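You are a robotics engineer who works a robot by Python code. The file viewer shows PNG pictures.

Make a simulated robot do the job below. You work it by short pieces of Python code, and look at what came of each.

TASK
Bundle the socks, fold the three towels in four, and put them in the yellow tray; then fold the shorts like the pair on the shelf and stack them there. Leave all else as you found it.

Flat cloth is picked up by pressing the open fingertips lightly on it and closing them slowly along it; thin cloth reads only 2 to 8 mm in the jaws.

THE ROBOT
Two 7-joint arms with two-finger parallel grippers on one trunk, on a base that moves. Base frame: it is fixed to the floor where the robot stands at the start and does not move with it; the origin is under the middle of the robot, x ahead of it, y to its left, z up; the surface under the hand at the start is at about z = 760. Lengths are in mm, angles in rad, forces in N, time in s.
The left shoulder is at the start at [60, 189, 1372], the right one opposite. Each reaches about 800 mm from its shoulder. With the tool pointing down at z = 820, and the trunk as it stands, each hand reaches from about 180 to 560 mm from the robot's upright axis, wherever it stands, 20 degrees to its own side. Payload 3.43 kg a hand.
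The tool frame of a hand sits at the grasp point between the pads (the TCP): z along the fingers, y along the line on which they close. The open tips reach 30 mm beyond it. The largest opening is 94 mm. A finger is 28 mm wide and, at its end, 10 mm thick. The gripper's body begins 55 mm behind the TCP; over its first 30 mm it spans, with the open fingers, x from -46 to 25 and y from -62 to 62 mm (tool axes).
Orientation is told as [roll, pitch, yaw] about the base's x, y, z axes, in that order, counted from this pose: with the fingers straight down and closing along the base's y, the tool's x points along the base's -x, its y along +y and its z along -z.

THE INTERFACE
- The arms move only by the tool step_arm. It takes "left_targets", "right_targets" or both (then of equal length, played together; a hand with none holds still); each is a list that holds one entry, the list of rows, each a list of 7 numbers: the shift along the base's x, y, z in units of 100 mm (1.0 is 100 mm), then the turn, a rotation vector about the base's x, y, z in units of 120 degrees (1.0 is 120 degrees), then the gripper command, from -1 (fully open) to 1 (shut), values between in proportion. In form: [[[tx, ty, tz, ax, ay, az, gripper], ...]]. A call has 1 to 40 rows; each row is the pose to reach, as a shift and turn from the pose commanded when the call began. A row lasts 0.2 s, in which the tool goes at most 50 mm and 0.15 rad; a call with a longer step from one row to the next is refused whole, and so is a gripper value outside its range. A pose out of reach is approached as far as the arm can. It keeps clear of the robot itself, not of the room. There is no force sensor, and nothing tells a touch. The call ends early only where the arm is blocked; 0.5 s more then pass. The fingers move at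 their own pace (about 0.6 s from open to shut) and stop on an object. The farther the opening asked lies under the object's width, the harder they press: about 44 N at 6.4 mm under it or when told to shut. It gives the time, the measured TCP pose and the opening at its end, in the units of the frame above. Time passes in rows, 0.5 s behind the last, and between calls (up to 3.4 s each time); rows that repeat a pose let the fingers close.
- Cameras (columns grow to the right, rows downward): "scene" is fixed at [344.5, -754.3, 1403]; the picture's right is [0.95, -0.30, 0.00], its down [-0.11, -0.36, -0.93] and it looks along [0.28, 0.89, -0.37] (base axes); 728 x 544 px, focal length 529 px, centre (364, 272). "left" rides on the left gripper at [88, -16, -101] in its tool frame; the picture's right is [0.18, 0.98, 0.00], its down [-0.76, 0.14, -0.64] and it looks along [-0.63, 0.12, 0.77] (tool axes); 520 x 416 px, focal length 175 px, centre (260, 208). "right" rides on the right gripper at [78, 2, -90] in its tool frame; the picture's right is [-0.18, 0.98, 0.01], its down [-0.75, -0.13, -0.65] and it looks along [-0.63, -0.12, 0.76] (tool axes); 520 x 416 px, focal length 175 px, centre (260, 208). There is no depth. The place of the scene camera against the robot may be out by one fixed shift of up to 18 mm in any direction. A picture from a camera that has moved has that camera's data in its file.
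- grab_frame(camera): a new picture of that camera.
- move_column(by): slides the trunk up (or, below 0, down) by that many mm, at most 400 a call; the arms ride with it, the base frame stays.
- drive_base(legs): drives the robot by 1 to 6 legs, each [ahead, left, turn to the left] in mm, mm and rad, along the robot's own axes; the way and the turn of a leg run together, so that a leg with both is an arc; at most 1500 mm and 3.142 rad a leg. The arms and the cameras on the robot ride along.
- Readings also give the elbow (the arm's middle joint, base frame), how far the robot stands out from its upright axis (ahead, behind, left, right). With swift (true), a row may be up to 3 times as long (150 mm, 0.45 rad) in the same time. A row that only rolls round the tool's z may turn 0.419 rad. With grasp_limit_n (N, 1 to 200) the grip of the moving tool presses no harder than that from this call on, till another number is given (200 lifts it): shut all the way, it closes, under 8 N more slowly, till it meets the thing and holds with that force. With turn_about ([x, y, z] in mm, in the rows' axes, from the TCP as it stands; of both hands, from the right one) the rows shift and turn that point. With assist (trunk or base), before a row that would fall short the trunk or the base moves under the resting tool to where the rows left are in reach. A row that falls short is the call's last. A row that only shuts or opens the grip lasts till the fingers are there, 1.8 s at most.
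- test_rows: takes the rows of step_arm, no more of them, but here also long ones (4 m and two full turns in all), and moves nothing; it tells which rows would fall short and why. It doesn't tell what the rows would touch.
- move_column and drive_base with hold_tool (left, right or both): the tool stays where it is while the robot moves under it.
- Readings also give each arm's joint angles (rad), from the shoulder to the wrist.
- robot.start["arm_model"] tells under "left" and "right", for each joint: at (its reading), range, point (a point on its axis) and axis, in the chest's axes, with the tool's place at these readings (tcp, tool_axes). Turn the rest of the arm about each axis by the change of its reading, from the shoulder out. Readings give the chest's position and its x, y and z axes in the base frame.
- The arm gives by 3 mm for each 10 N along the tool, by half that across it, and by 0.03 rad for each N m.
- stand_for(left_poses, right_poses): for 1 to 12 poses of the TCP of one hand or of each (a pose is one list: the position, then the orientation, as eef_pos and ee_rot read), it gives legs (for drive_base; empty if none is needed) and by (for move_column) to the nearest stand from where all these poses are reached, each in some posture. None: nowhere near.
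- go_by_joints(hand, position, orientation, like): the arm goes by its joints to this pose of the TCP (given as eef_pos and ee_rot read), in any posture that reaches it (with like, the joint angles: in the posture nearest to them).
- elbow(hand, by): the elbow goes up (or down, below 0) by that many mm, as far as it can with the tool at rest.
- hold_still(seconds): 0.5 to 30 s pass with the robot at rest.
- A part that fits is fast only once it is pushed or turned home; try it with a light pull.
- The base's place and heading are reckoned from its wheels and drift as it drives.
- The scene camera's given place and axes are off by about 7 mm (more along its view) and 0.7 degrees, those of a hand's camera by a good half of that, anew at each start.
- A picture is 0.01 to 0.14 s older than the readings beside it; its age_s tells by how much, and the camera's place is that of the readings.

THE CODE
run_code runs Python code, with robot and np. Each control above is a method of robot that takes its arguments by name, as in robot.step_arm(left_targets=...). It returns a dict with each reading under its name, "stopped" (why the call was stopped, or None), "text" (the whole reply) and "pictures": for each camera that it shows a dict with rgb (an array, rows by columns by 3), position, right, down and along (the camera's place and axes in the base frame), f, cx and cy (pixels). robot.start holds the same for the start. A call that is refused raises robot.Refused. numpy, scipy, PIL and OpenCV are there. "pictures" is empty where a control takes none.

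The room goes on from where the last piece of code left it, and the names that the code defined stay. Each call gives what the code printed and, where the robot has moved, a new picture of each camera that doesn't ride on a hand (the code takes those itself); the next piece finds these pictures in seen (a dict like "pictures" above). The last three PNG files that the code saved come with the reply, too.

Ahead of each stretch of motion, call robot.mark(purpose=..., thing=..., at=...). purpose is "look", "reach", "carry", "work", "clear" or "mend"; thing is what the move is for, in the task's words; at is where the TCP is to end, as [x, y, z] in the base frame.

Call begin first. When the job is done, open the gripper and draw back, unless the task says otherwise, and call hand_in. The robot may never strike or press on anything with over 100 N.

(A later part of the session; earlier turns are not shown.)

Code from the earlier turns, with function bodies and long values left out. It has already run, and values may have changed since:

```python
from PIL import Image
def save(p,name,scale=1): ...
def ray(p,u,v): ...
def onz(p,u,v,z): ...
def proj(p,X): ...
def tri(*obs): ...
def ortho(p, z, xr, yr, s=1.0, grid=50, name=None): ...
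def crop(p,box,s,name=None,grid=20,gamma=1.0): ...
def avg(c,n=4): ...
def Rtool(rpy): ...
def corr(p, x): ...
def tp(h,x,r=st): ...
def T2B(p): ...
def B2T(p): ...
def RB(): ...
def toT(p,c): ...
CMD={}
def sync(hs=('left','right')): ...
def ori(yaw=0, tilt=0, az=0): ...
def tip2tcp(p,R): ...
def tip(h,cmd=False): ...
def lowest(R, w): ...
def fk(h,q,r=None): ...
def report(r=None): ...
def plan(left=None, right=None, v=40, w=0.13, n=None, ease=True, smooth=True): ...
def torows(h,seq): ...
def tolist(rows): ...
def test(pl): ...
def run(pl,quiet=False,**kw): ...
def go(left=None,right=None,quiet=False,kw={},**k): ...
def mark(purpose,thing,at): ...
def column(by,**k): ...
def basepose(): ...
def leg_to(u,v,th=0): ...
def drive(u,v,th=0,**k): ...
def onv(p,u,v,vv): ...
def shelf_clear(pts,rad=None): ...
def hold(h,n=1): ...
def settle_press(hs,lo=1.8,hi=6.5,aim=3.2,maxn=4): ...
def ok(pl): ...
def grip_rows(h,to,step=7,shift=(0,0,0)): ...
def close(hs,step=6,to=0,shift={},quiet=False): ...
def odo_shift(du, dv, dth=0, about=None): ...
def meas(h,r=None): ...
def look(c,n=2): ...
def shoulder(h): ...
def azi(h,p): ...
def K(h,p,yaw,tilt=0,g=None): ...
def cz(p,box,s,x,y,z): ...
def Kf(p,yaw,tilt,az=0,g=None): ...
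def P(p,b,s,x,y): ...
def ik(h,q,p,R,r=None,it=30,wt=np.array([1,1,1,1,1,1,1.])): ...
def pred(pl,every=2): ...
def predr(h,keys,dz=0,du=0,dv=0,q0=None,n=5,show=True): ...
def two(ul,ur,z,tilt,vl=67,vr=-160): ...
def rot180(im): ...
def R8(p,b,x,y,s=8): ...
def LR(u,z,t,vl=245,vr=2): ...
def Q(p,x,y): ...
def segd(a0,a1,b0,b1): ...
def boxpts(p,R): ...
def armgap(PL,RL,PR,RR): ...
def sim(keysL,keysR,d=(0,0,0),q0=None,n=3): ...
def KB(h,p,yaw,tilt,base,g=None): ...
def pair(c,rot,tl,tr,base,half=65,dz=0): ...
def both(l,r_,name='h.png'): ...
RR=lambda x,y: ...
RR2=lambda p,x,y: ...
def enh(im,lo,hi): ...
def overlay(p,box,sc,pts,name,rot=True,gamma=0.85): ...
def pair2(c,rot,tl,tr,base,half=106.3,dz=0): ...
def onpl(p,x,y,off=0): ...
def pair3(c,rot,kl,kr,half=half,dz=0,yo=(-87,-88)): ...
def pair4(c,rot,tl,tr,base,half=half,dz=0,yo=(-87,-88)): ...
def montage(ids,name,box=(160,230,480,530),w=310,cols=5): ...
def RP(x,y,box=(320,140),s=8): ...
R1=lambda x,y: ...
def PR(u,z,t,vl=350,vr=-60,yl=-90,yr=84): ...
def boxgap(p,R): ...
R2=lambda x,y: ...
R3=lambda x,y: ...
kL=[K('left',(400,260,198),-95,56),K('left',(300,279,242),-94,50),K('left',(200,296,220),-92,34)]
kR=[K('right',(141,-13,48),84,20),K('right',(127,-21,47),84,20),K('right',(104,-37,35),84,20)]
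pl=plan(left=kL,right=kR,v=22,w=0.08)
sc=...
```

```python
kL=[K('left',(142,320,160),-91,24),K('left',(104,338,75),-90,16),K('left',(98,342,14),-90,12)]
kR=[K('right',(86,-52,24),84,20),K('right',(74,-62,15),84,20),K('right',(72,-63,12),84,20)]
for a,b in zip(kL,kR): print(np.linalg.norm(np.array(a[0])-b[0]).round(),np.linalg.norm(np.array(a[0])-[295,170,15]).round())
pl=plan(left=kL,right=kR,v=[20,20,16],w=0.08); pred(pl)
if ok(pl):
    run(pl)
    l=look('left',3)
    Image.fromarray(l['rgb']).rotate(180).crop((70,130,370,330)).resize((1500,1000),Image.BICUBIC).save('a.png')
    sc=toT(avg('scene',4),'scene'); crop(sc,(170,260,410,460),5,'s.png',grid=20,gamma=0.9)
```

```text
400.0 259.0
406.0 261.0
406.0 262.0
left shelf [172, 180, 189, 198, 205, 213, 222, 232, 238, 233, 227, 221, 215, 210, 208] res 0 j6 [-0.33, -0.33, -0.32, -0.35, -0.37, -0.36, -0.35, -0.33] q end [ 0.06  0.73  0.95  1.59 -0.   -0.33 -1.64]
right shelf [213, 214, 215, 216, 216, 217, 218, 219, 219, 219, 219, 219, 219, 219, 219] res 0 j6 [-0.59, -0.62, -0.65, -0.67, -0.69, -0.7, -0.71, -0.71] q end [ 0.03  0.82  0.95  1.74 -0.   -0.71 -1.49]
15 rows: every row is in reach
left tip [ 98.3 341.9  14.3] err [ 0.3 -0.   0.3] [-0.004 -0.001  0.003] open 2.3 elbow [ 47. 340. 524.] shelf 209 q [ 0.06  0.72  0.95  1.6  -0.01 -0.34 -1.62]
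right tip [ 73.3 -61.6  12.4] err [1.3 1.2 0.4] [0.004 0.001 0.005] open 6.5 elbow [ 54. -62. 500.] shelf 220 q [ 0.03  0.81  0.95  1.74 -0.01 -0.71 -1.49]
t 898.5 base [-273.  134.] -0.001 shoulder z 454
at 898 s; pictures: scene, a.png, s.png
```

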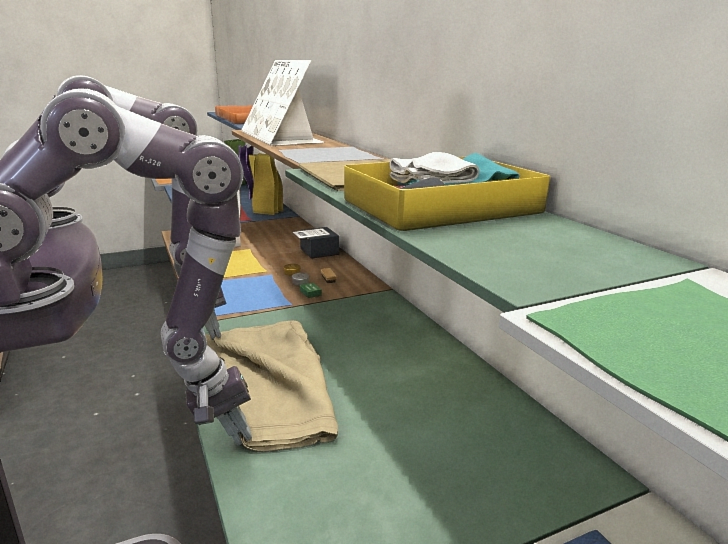

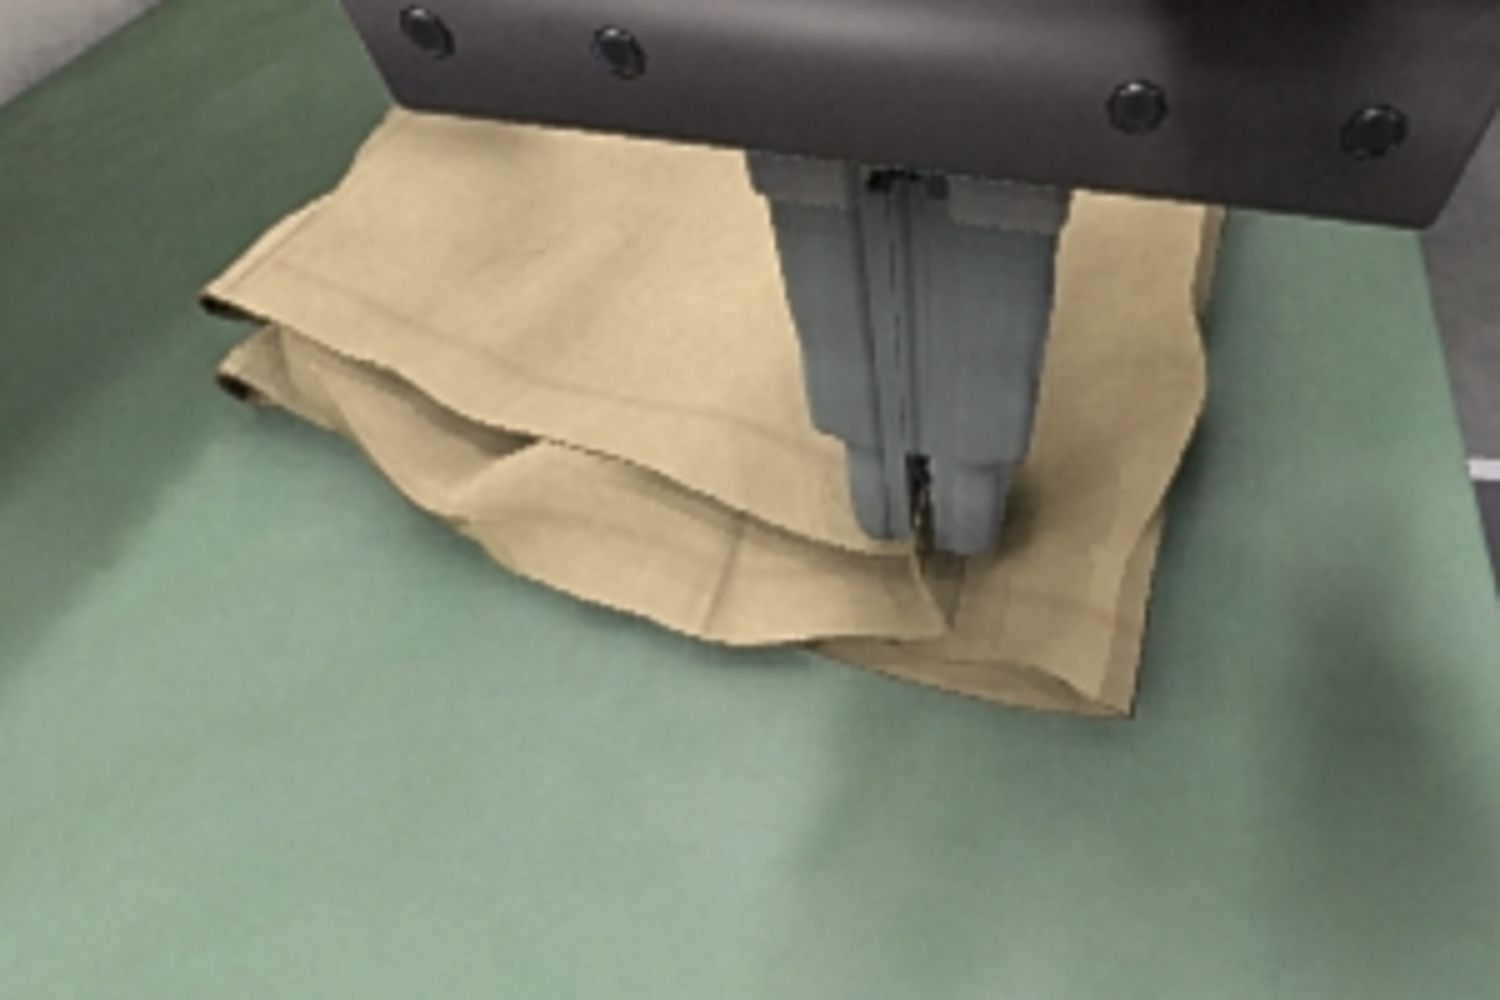

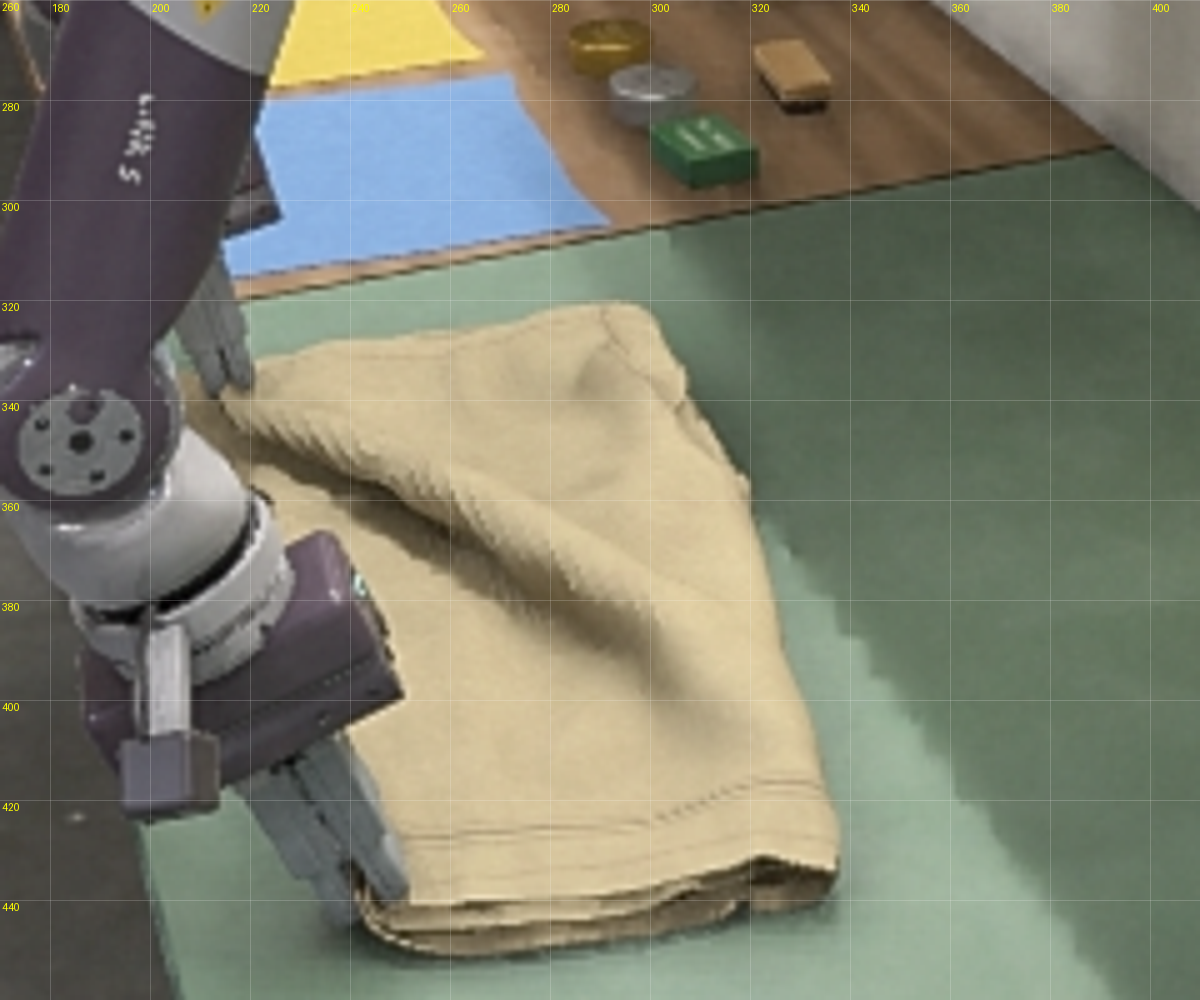

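```python
pl_=tip('left',True)
mark('reach','shorts',(150,250,170))
pl=plan(left=[(pl_+[-6,0,3],None,34),(pl_+[-8,0,36],None,38),K('left',(135,235,150),-90,22,38)],v=[8,16,28],w=0.08); pred(pl)
if ok(pl):
    run(pl)
    l=look('left',3)
    Image.fromarray(l['rgb']).rotate(180).crop((100,130,460,416)).resize((1368,1087),Image.BICUBIC).save('a.png')
    ortho(l,12,(0,360),(60,420),3,20,'o.png')
    sc=toT(avg('scene',4),'scene'); crop(sc,(170,260,410,460),5,'s.png',grid=0,gamma=0.9)
```

```text
left shelf [209, 211, 215, 221, 228, 235, 239, 235, 224, 214, 209] res 0 j6 [-0.34, -0.34, -0.33, -0.35, -0.32, -0.28] q end [-0.25  0.3   0.85  1.89  0.   -0.28 -1.33]
11 rows: every row is in reach
left tip [135.2 234.3 148.9] err [ 0.3 -0.7 -1. ] [-0.003  0.004  0.003] open 38.5 elbow [-11. 271. 640.] shelf 209 q [-0.25  0.3   0.84  1.89 -0.01 -0.28 -1.31]
right tip [ 73.2 -61.6  12.5] err [1.2 1.2 0.5] [0.004 0.001 0.005] open 6.2 elbow [ 54. -62. 500.] shelf 220 q [ 0.03  0.81  0.95  1.74 -0.01 -0.71 -1.49]
t 901.3 base [-273.  134.] -0.001 shoulder z 454
at 901 s; pictures: scene, a.png, o.png, s.png
```

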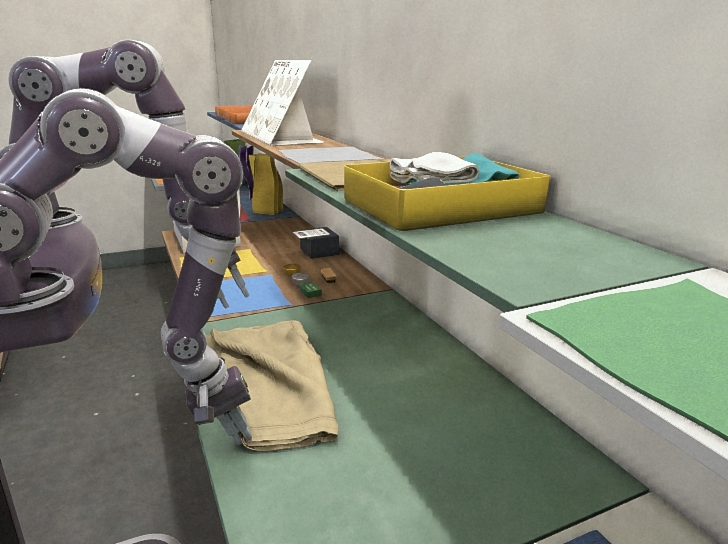

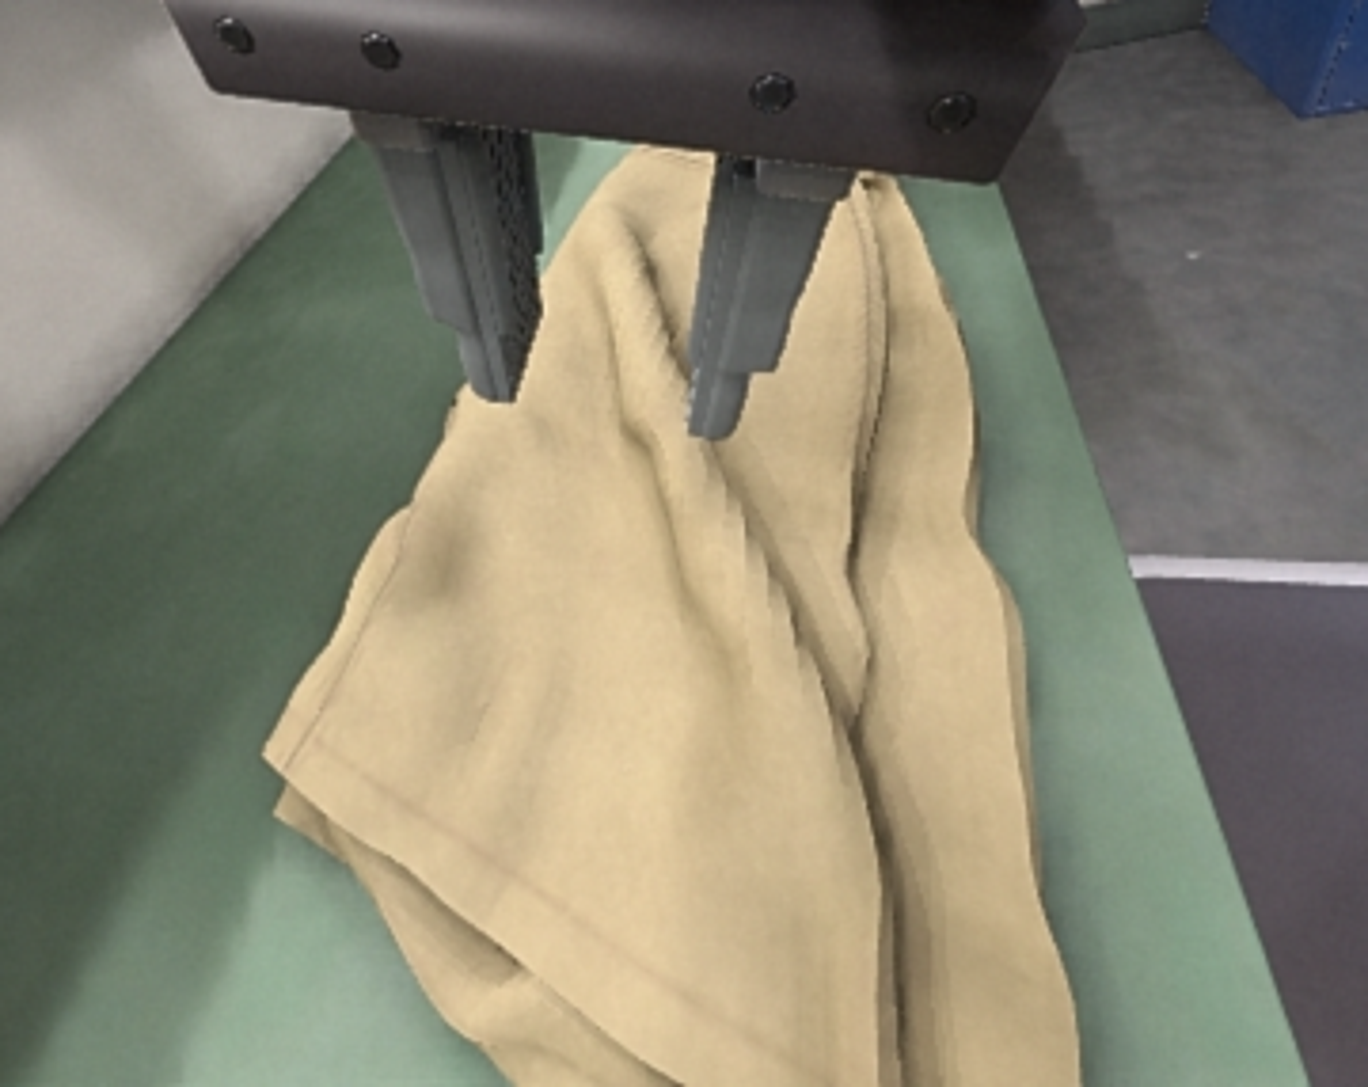

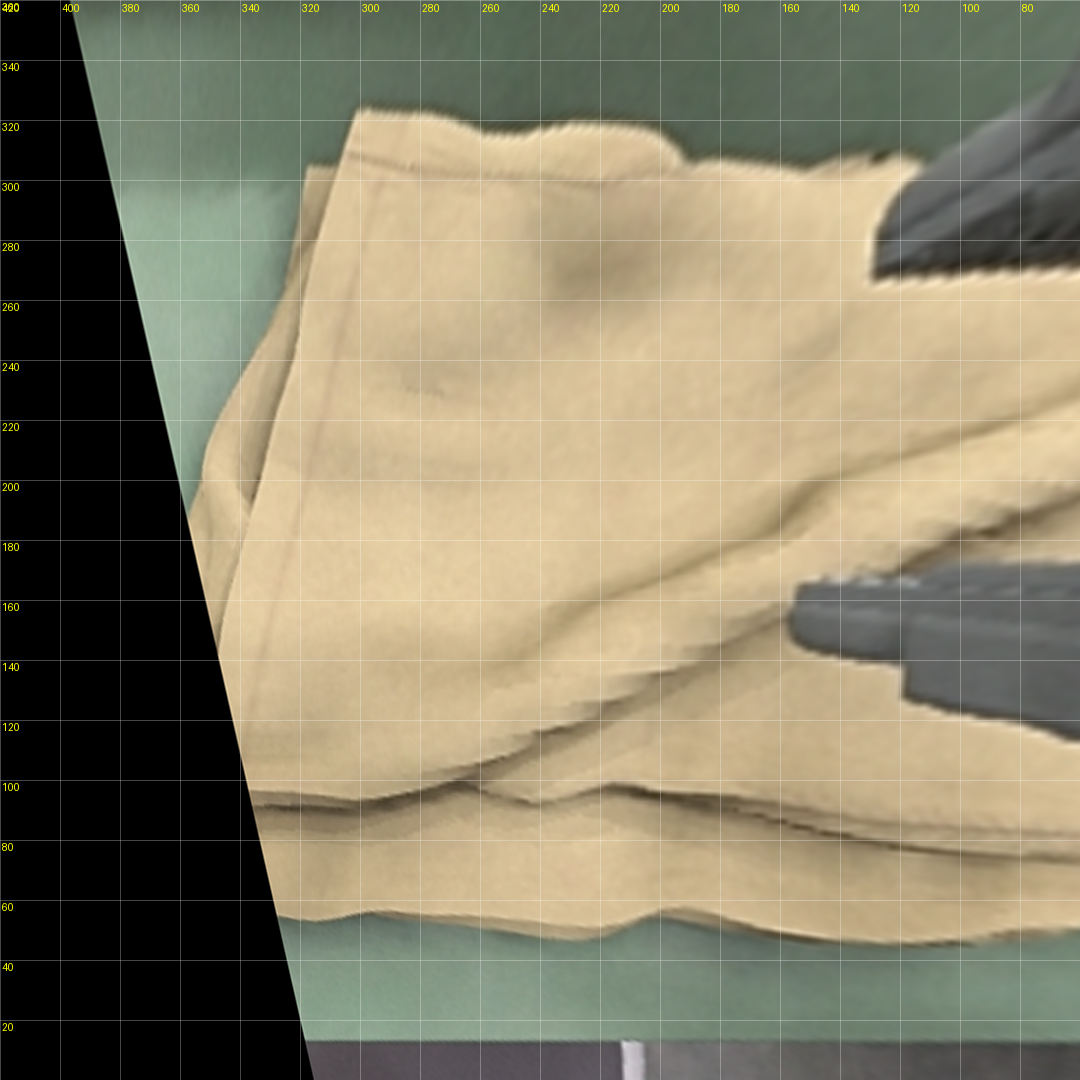

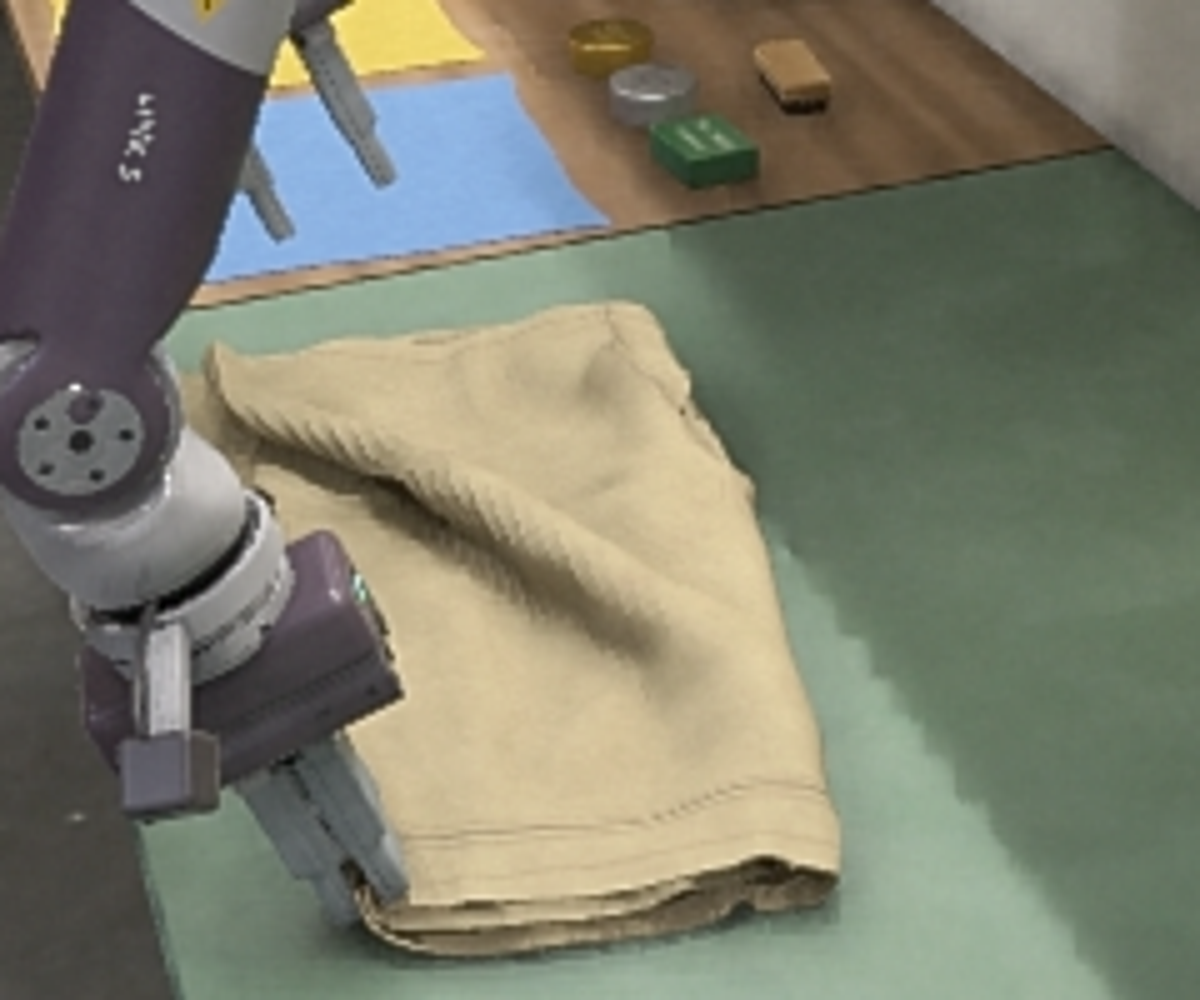

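```python
report()
sc=toT(avg('scene',3),'scene')
l=look('left',3); r_=look('right',3)
both(l,r_)
ortho(sc,5,(-20,400),(-200,450),2,50,'o.png')
crop(sc,(180,230,560,470),3,'c.png')
```

```text
left tip [135.2 234.3 148.9] err [ 0.3 -0.7 -1. ] [-0.003  0.004  0.003] open 38.5 elbow [-11. 271. 640.] shelf 209 q [-0.25  0.3   0.84  1.89 -0.01 -0.28 -1.31]
right tip [ 73.2 -61.6  12.5] err [1.2 1.2 0.5] [0.004 0.001 0.005] open 6.2 elbow [ 54. -62. 500.] shelf 220 q [ 0.03  0.81  0.95  1.74 -0.01 -0.71 -1.49]
t 901.3 base [-273.  134.] -0.001 shoulder z 454
at 901 s; pictures: h.png, o.png, c.png
```

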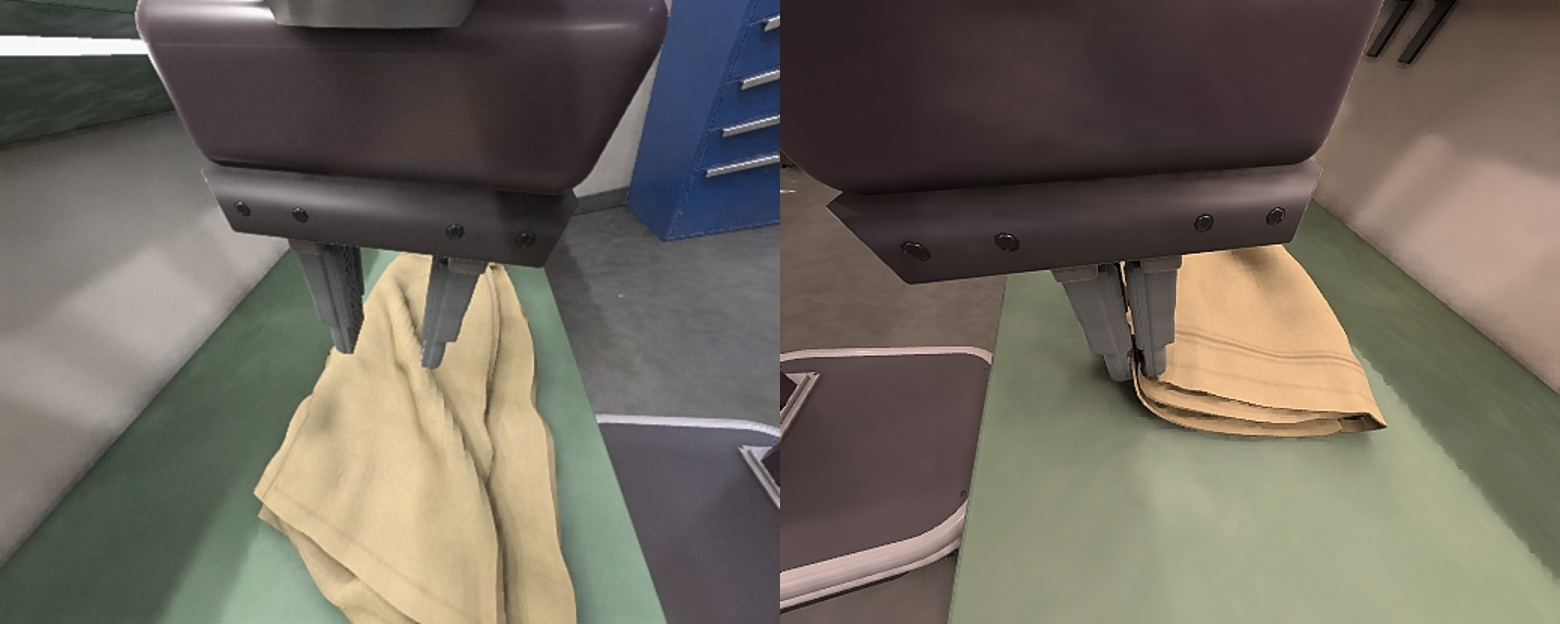

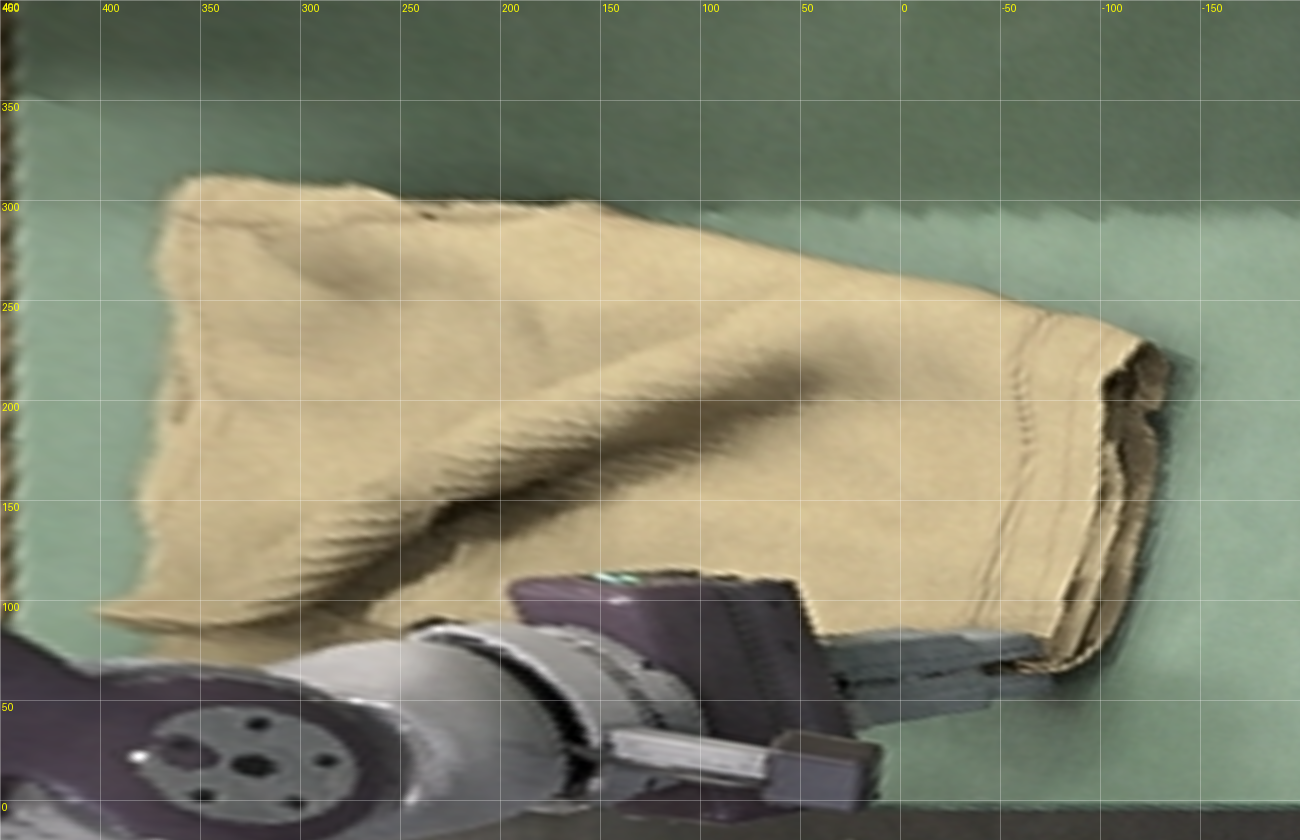

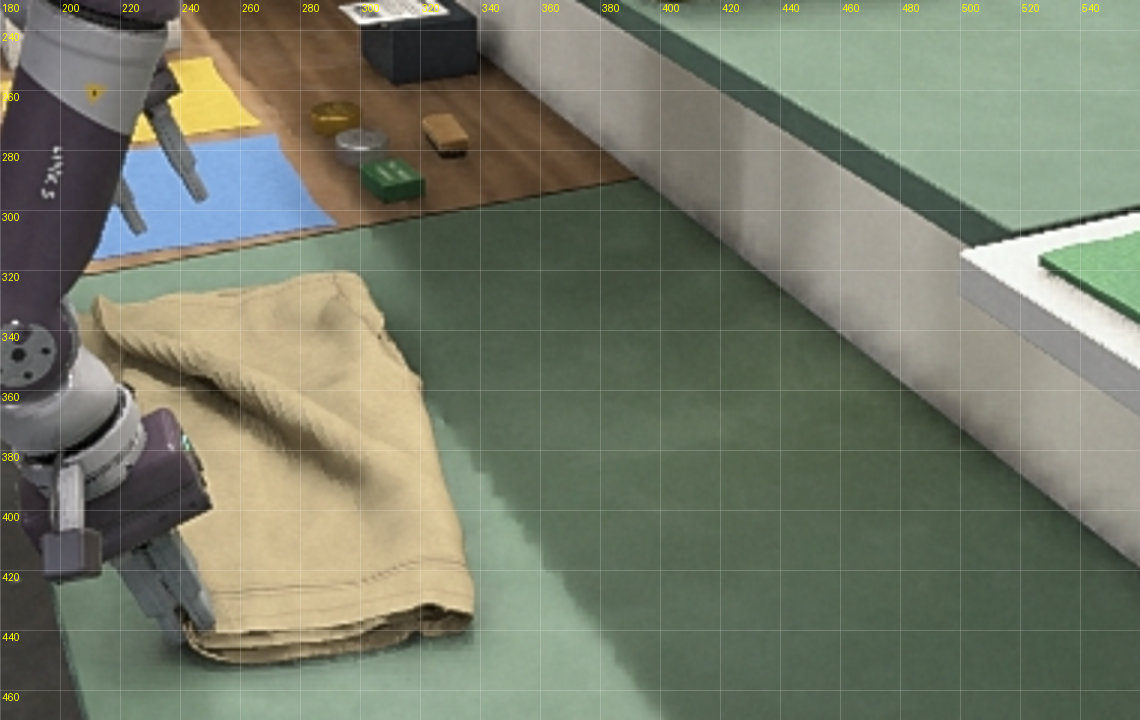

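```python
ortho(l,8,(-20,360),(0,420),3,20,'o.png')
crop(l,(150,150,420,416),4,'c.png')
```

```text
at 901 s; pictures: o.png, c.png
```

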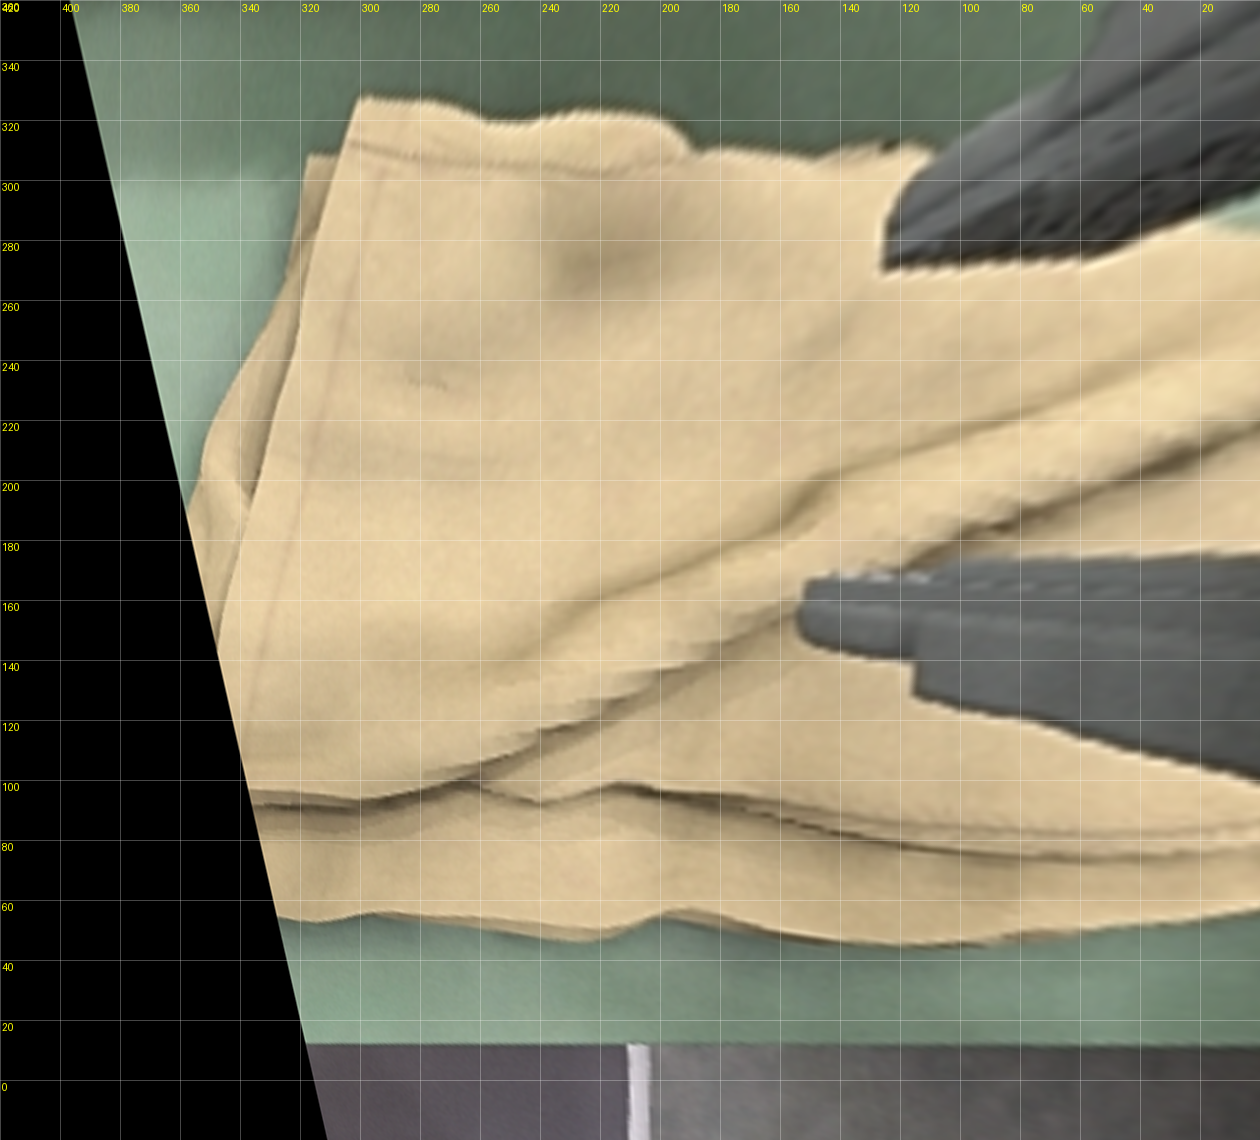

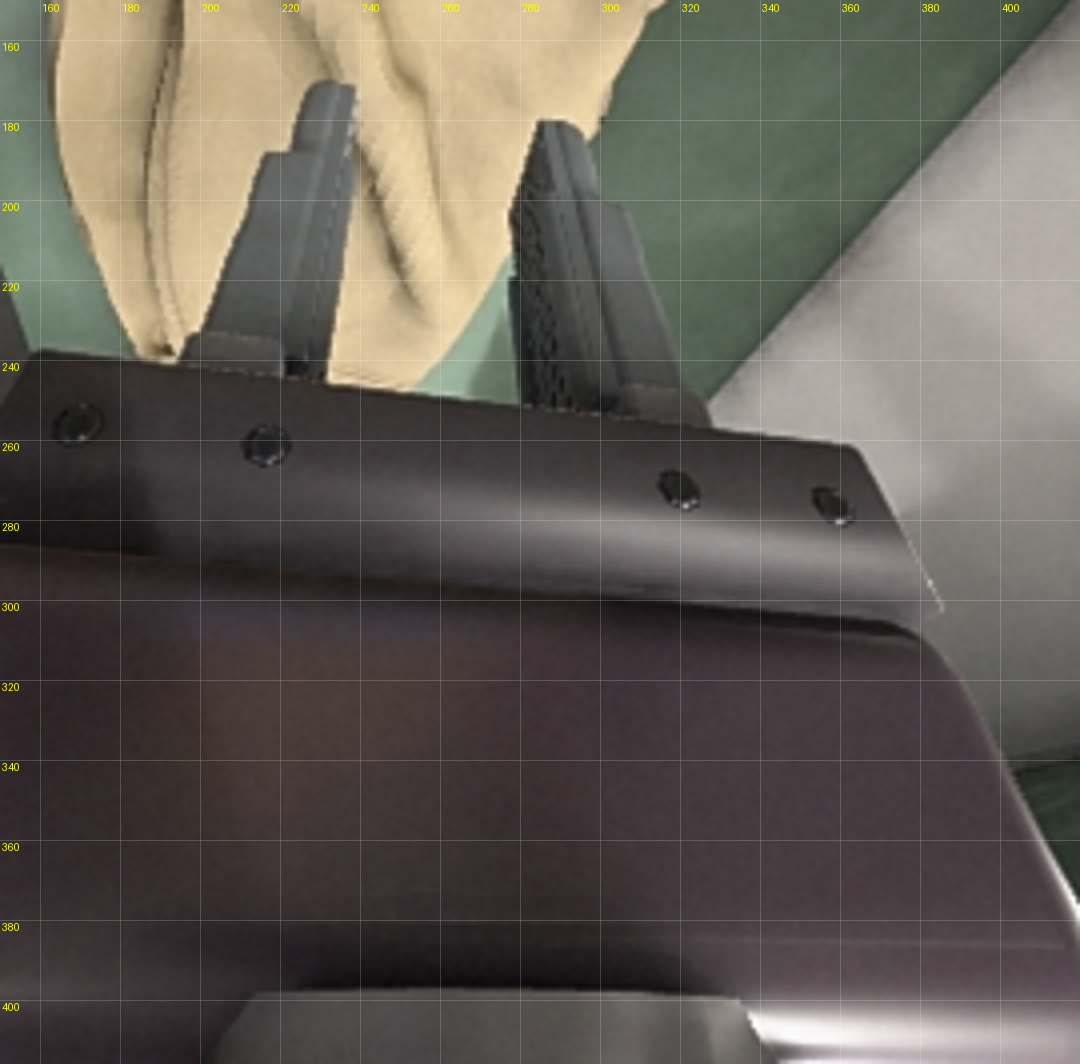

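```python
mark('reach','shorts',(102,196,13))
pl=plan(left=[K('left',(104,200,60),-90,22,32),K('left',(101,196,30),-90,22,32)],v=[40,25])
print(ok(pl)); run(pl)
l=look('left',3); sc=toT(avg('scene',3),'scene')
crop(l,(150,60,370,260),5,'c.png')
ortho(l,12,(20,200),(120,330),5,10,'o.png')
crop(sc,(190,300,330,420),8,'c2.png')
```

```text
6 rows: every row is in reach
True
left tip [100.8 195.5  29.4] err [-0.2 -0.4 -0.6] [-0.002  0.003  0.001] open 31.5 elbow [ 24. 226. 527.] shelf 236 q [-0.39  0.68  1.    1.62 -0.   -0.54 -1.18]
right tip [ 73.2 -61.8  12.5] err [1.2 1.  0.5] [0.004 0.001 0.005] open 6.2 elbow [ 54. -63. 501.] shelf 220 q [ 0.03  0.81  0.95  1.74 -0.01 -0.71 -1.49]
t 902.8 base [-273.  134.] -0.001 shoulder z 454
at 903 s; pictures: scene, c.png, o.png, c2.png
```

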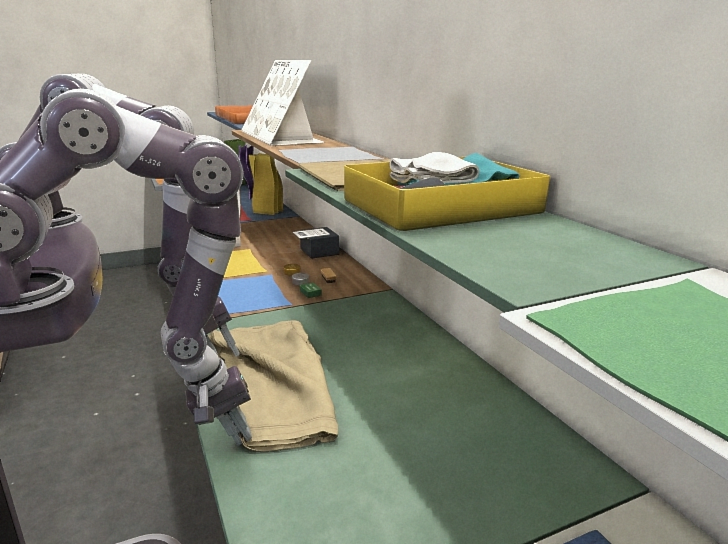

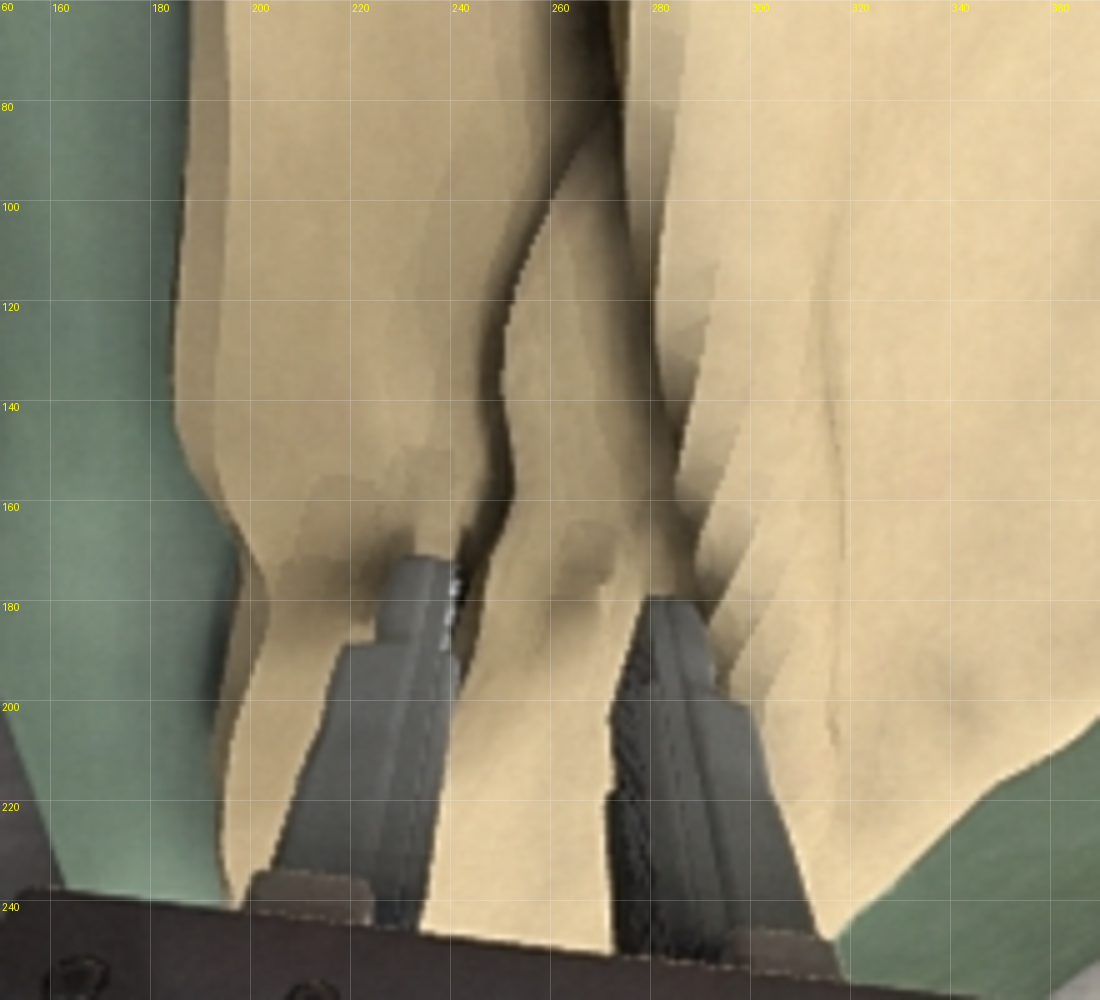

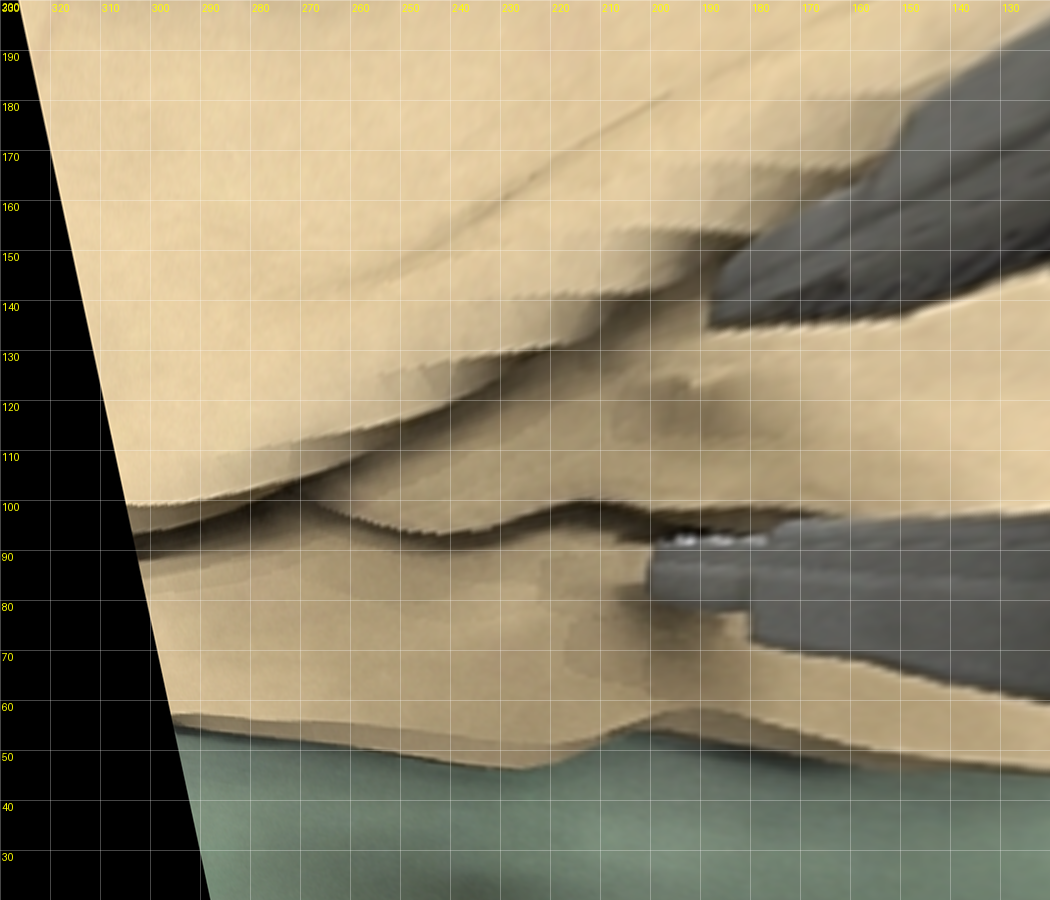

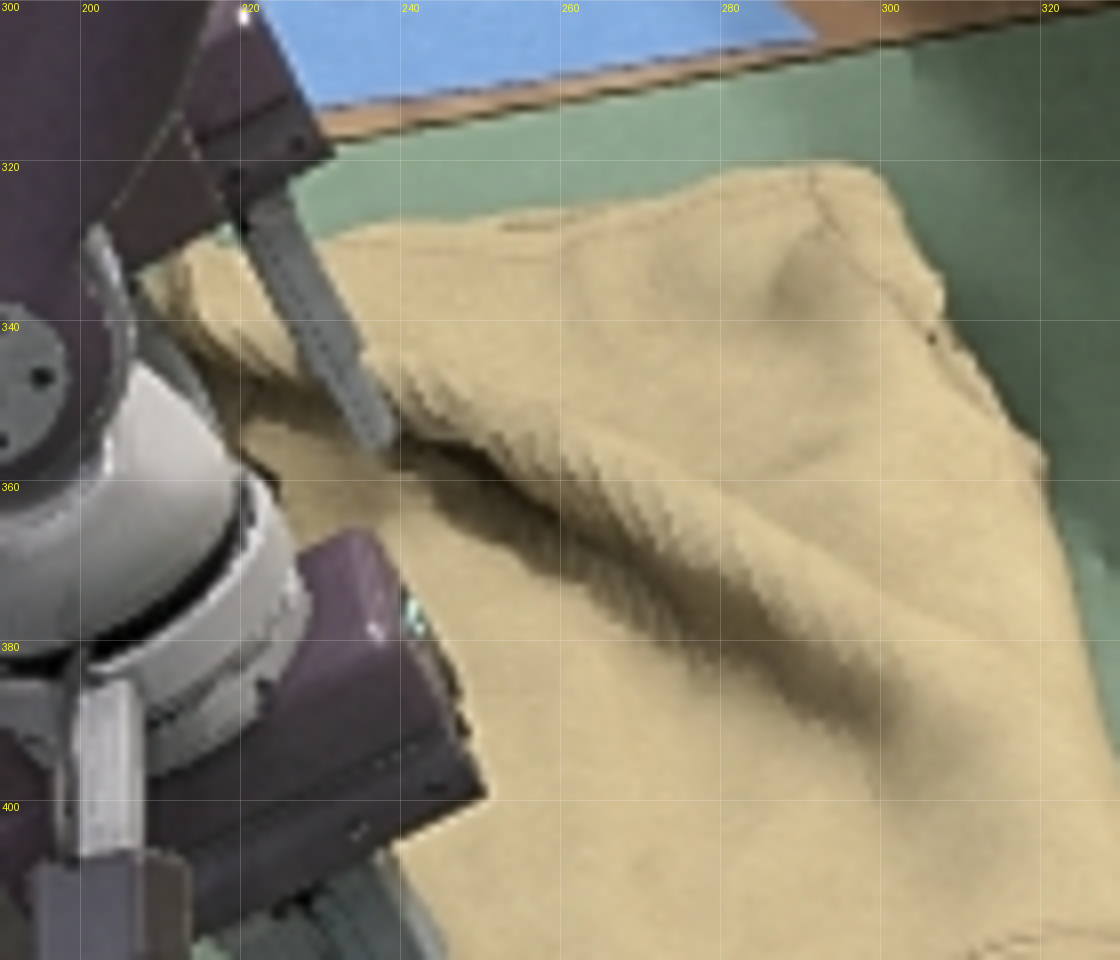

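```python
go(left=[K('left',(102,197,14),-90,22,32)],v=15,quiet=True)
print(tip('left'),(meas('left')[0]-CMD['left'][0]).round(1))
l=look('left',2); crop(l,(180,110,340,240),6,'c0.png')
close(['left'],step=6,shift={'left':(6,0,-2)})
l=look('left',3); sc=toT(avg('scene',3),'scene')
crop(l,(180,110,340,240),6,'c.png')
crop(sc,(190,300,330,420),8,'c2.png')
```

```text
[101.82  196.728  13.66 ] [-0.1 -0.2 -0.3]
left tip [107.7 196.1  11.4] err [-0.1 -0.8 -0.5] [-0.003  0.008  0.   ] open 2.1 elbow [ 30. 228. 509.] shelf 227 q [-0.37  0.76  0.98  1.55 -0.02 -0.52 -1.18]
right tip [ 73.2 -61.8  12.5] err [1.2 1.  0.5] [0.004 0.001 0.005] open 6.2 elbow [ 54. -63. 501.] shelf 220 q [ 0.03  0.81  0.95  1.74 -0.01 -0.71 -1.49]
t 905.4 base [-273.  134.] 0.001 shoulder z 454
at 905 s; pictures: scene, c0.png, c.png, c2.png
```

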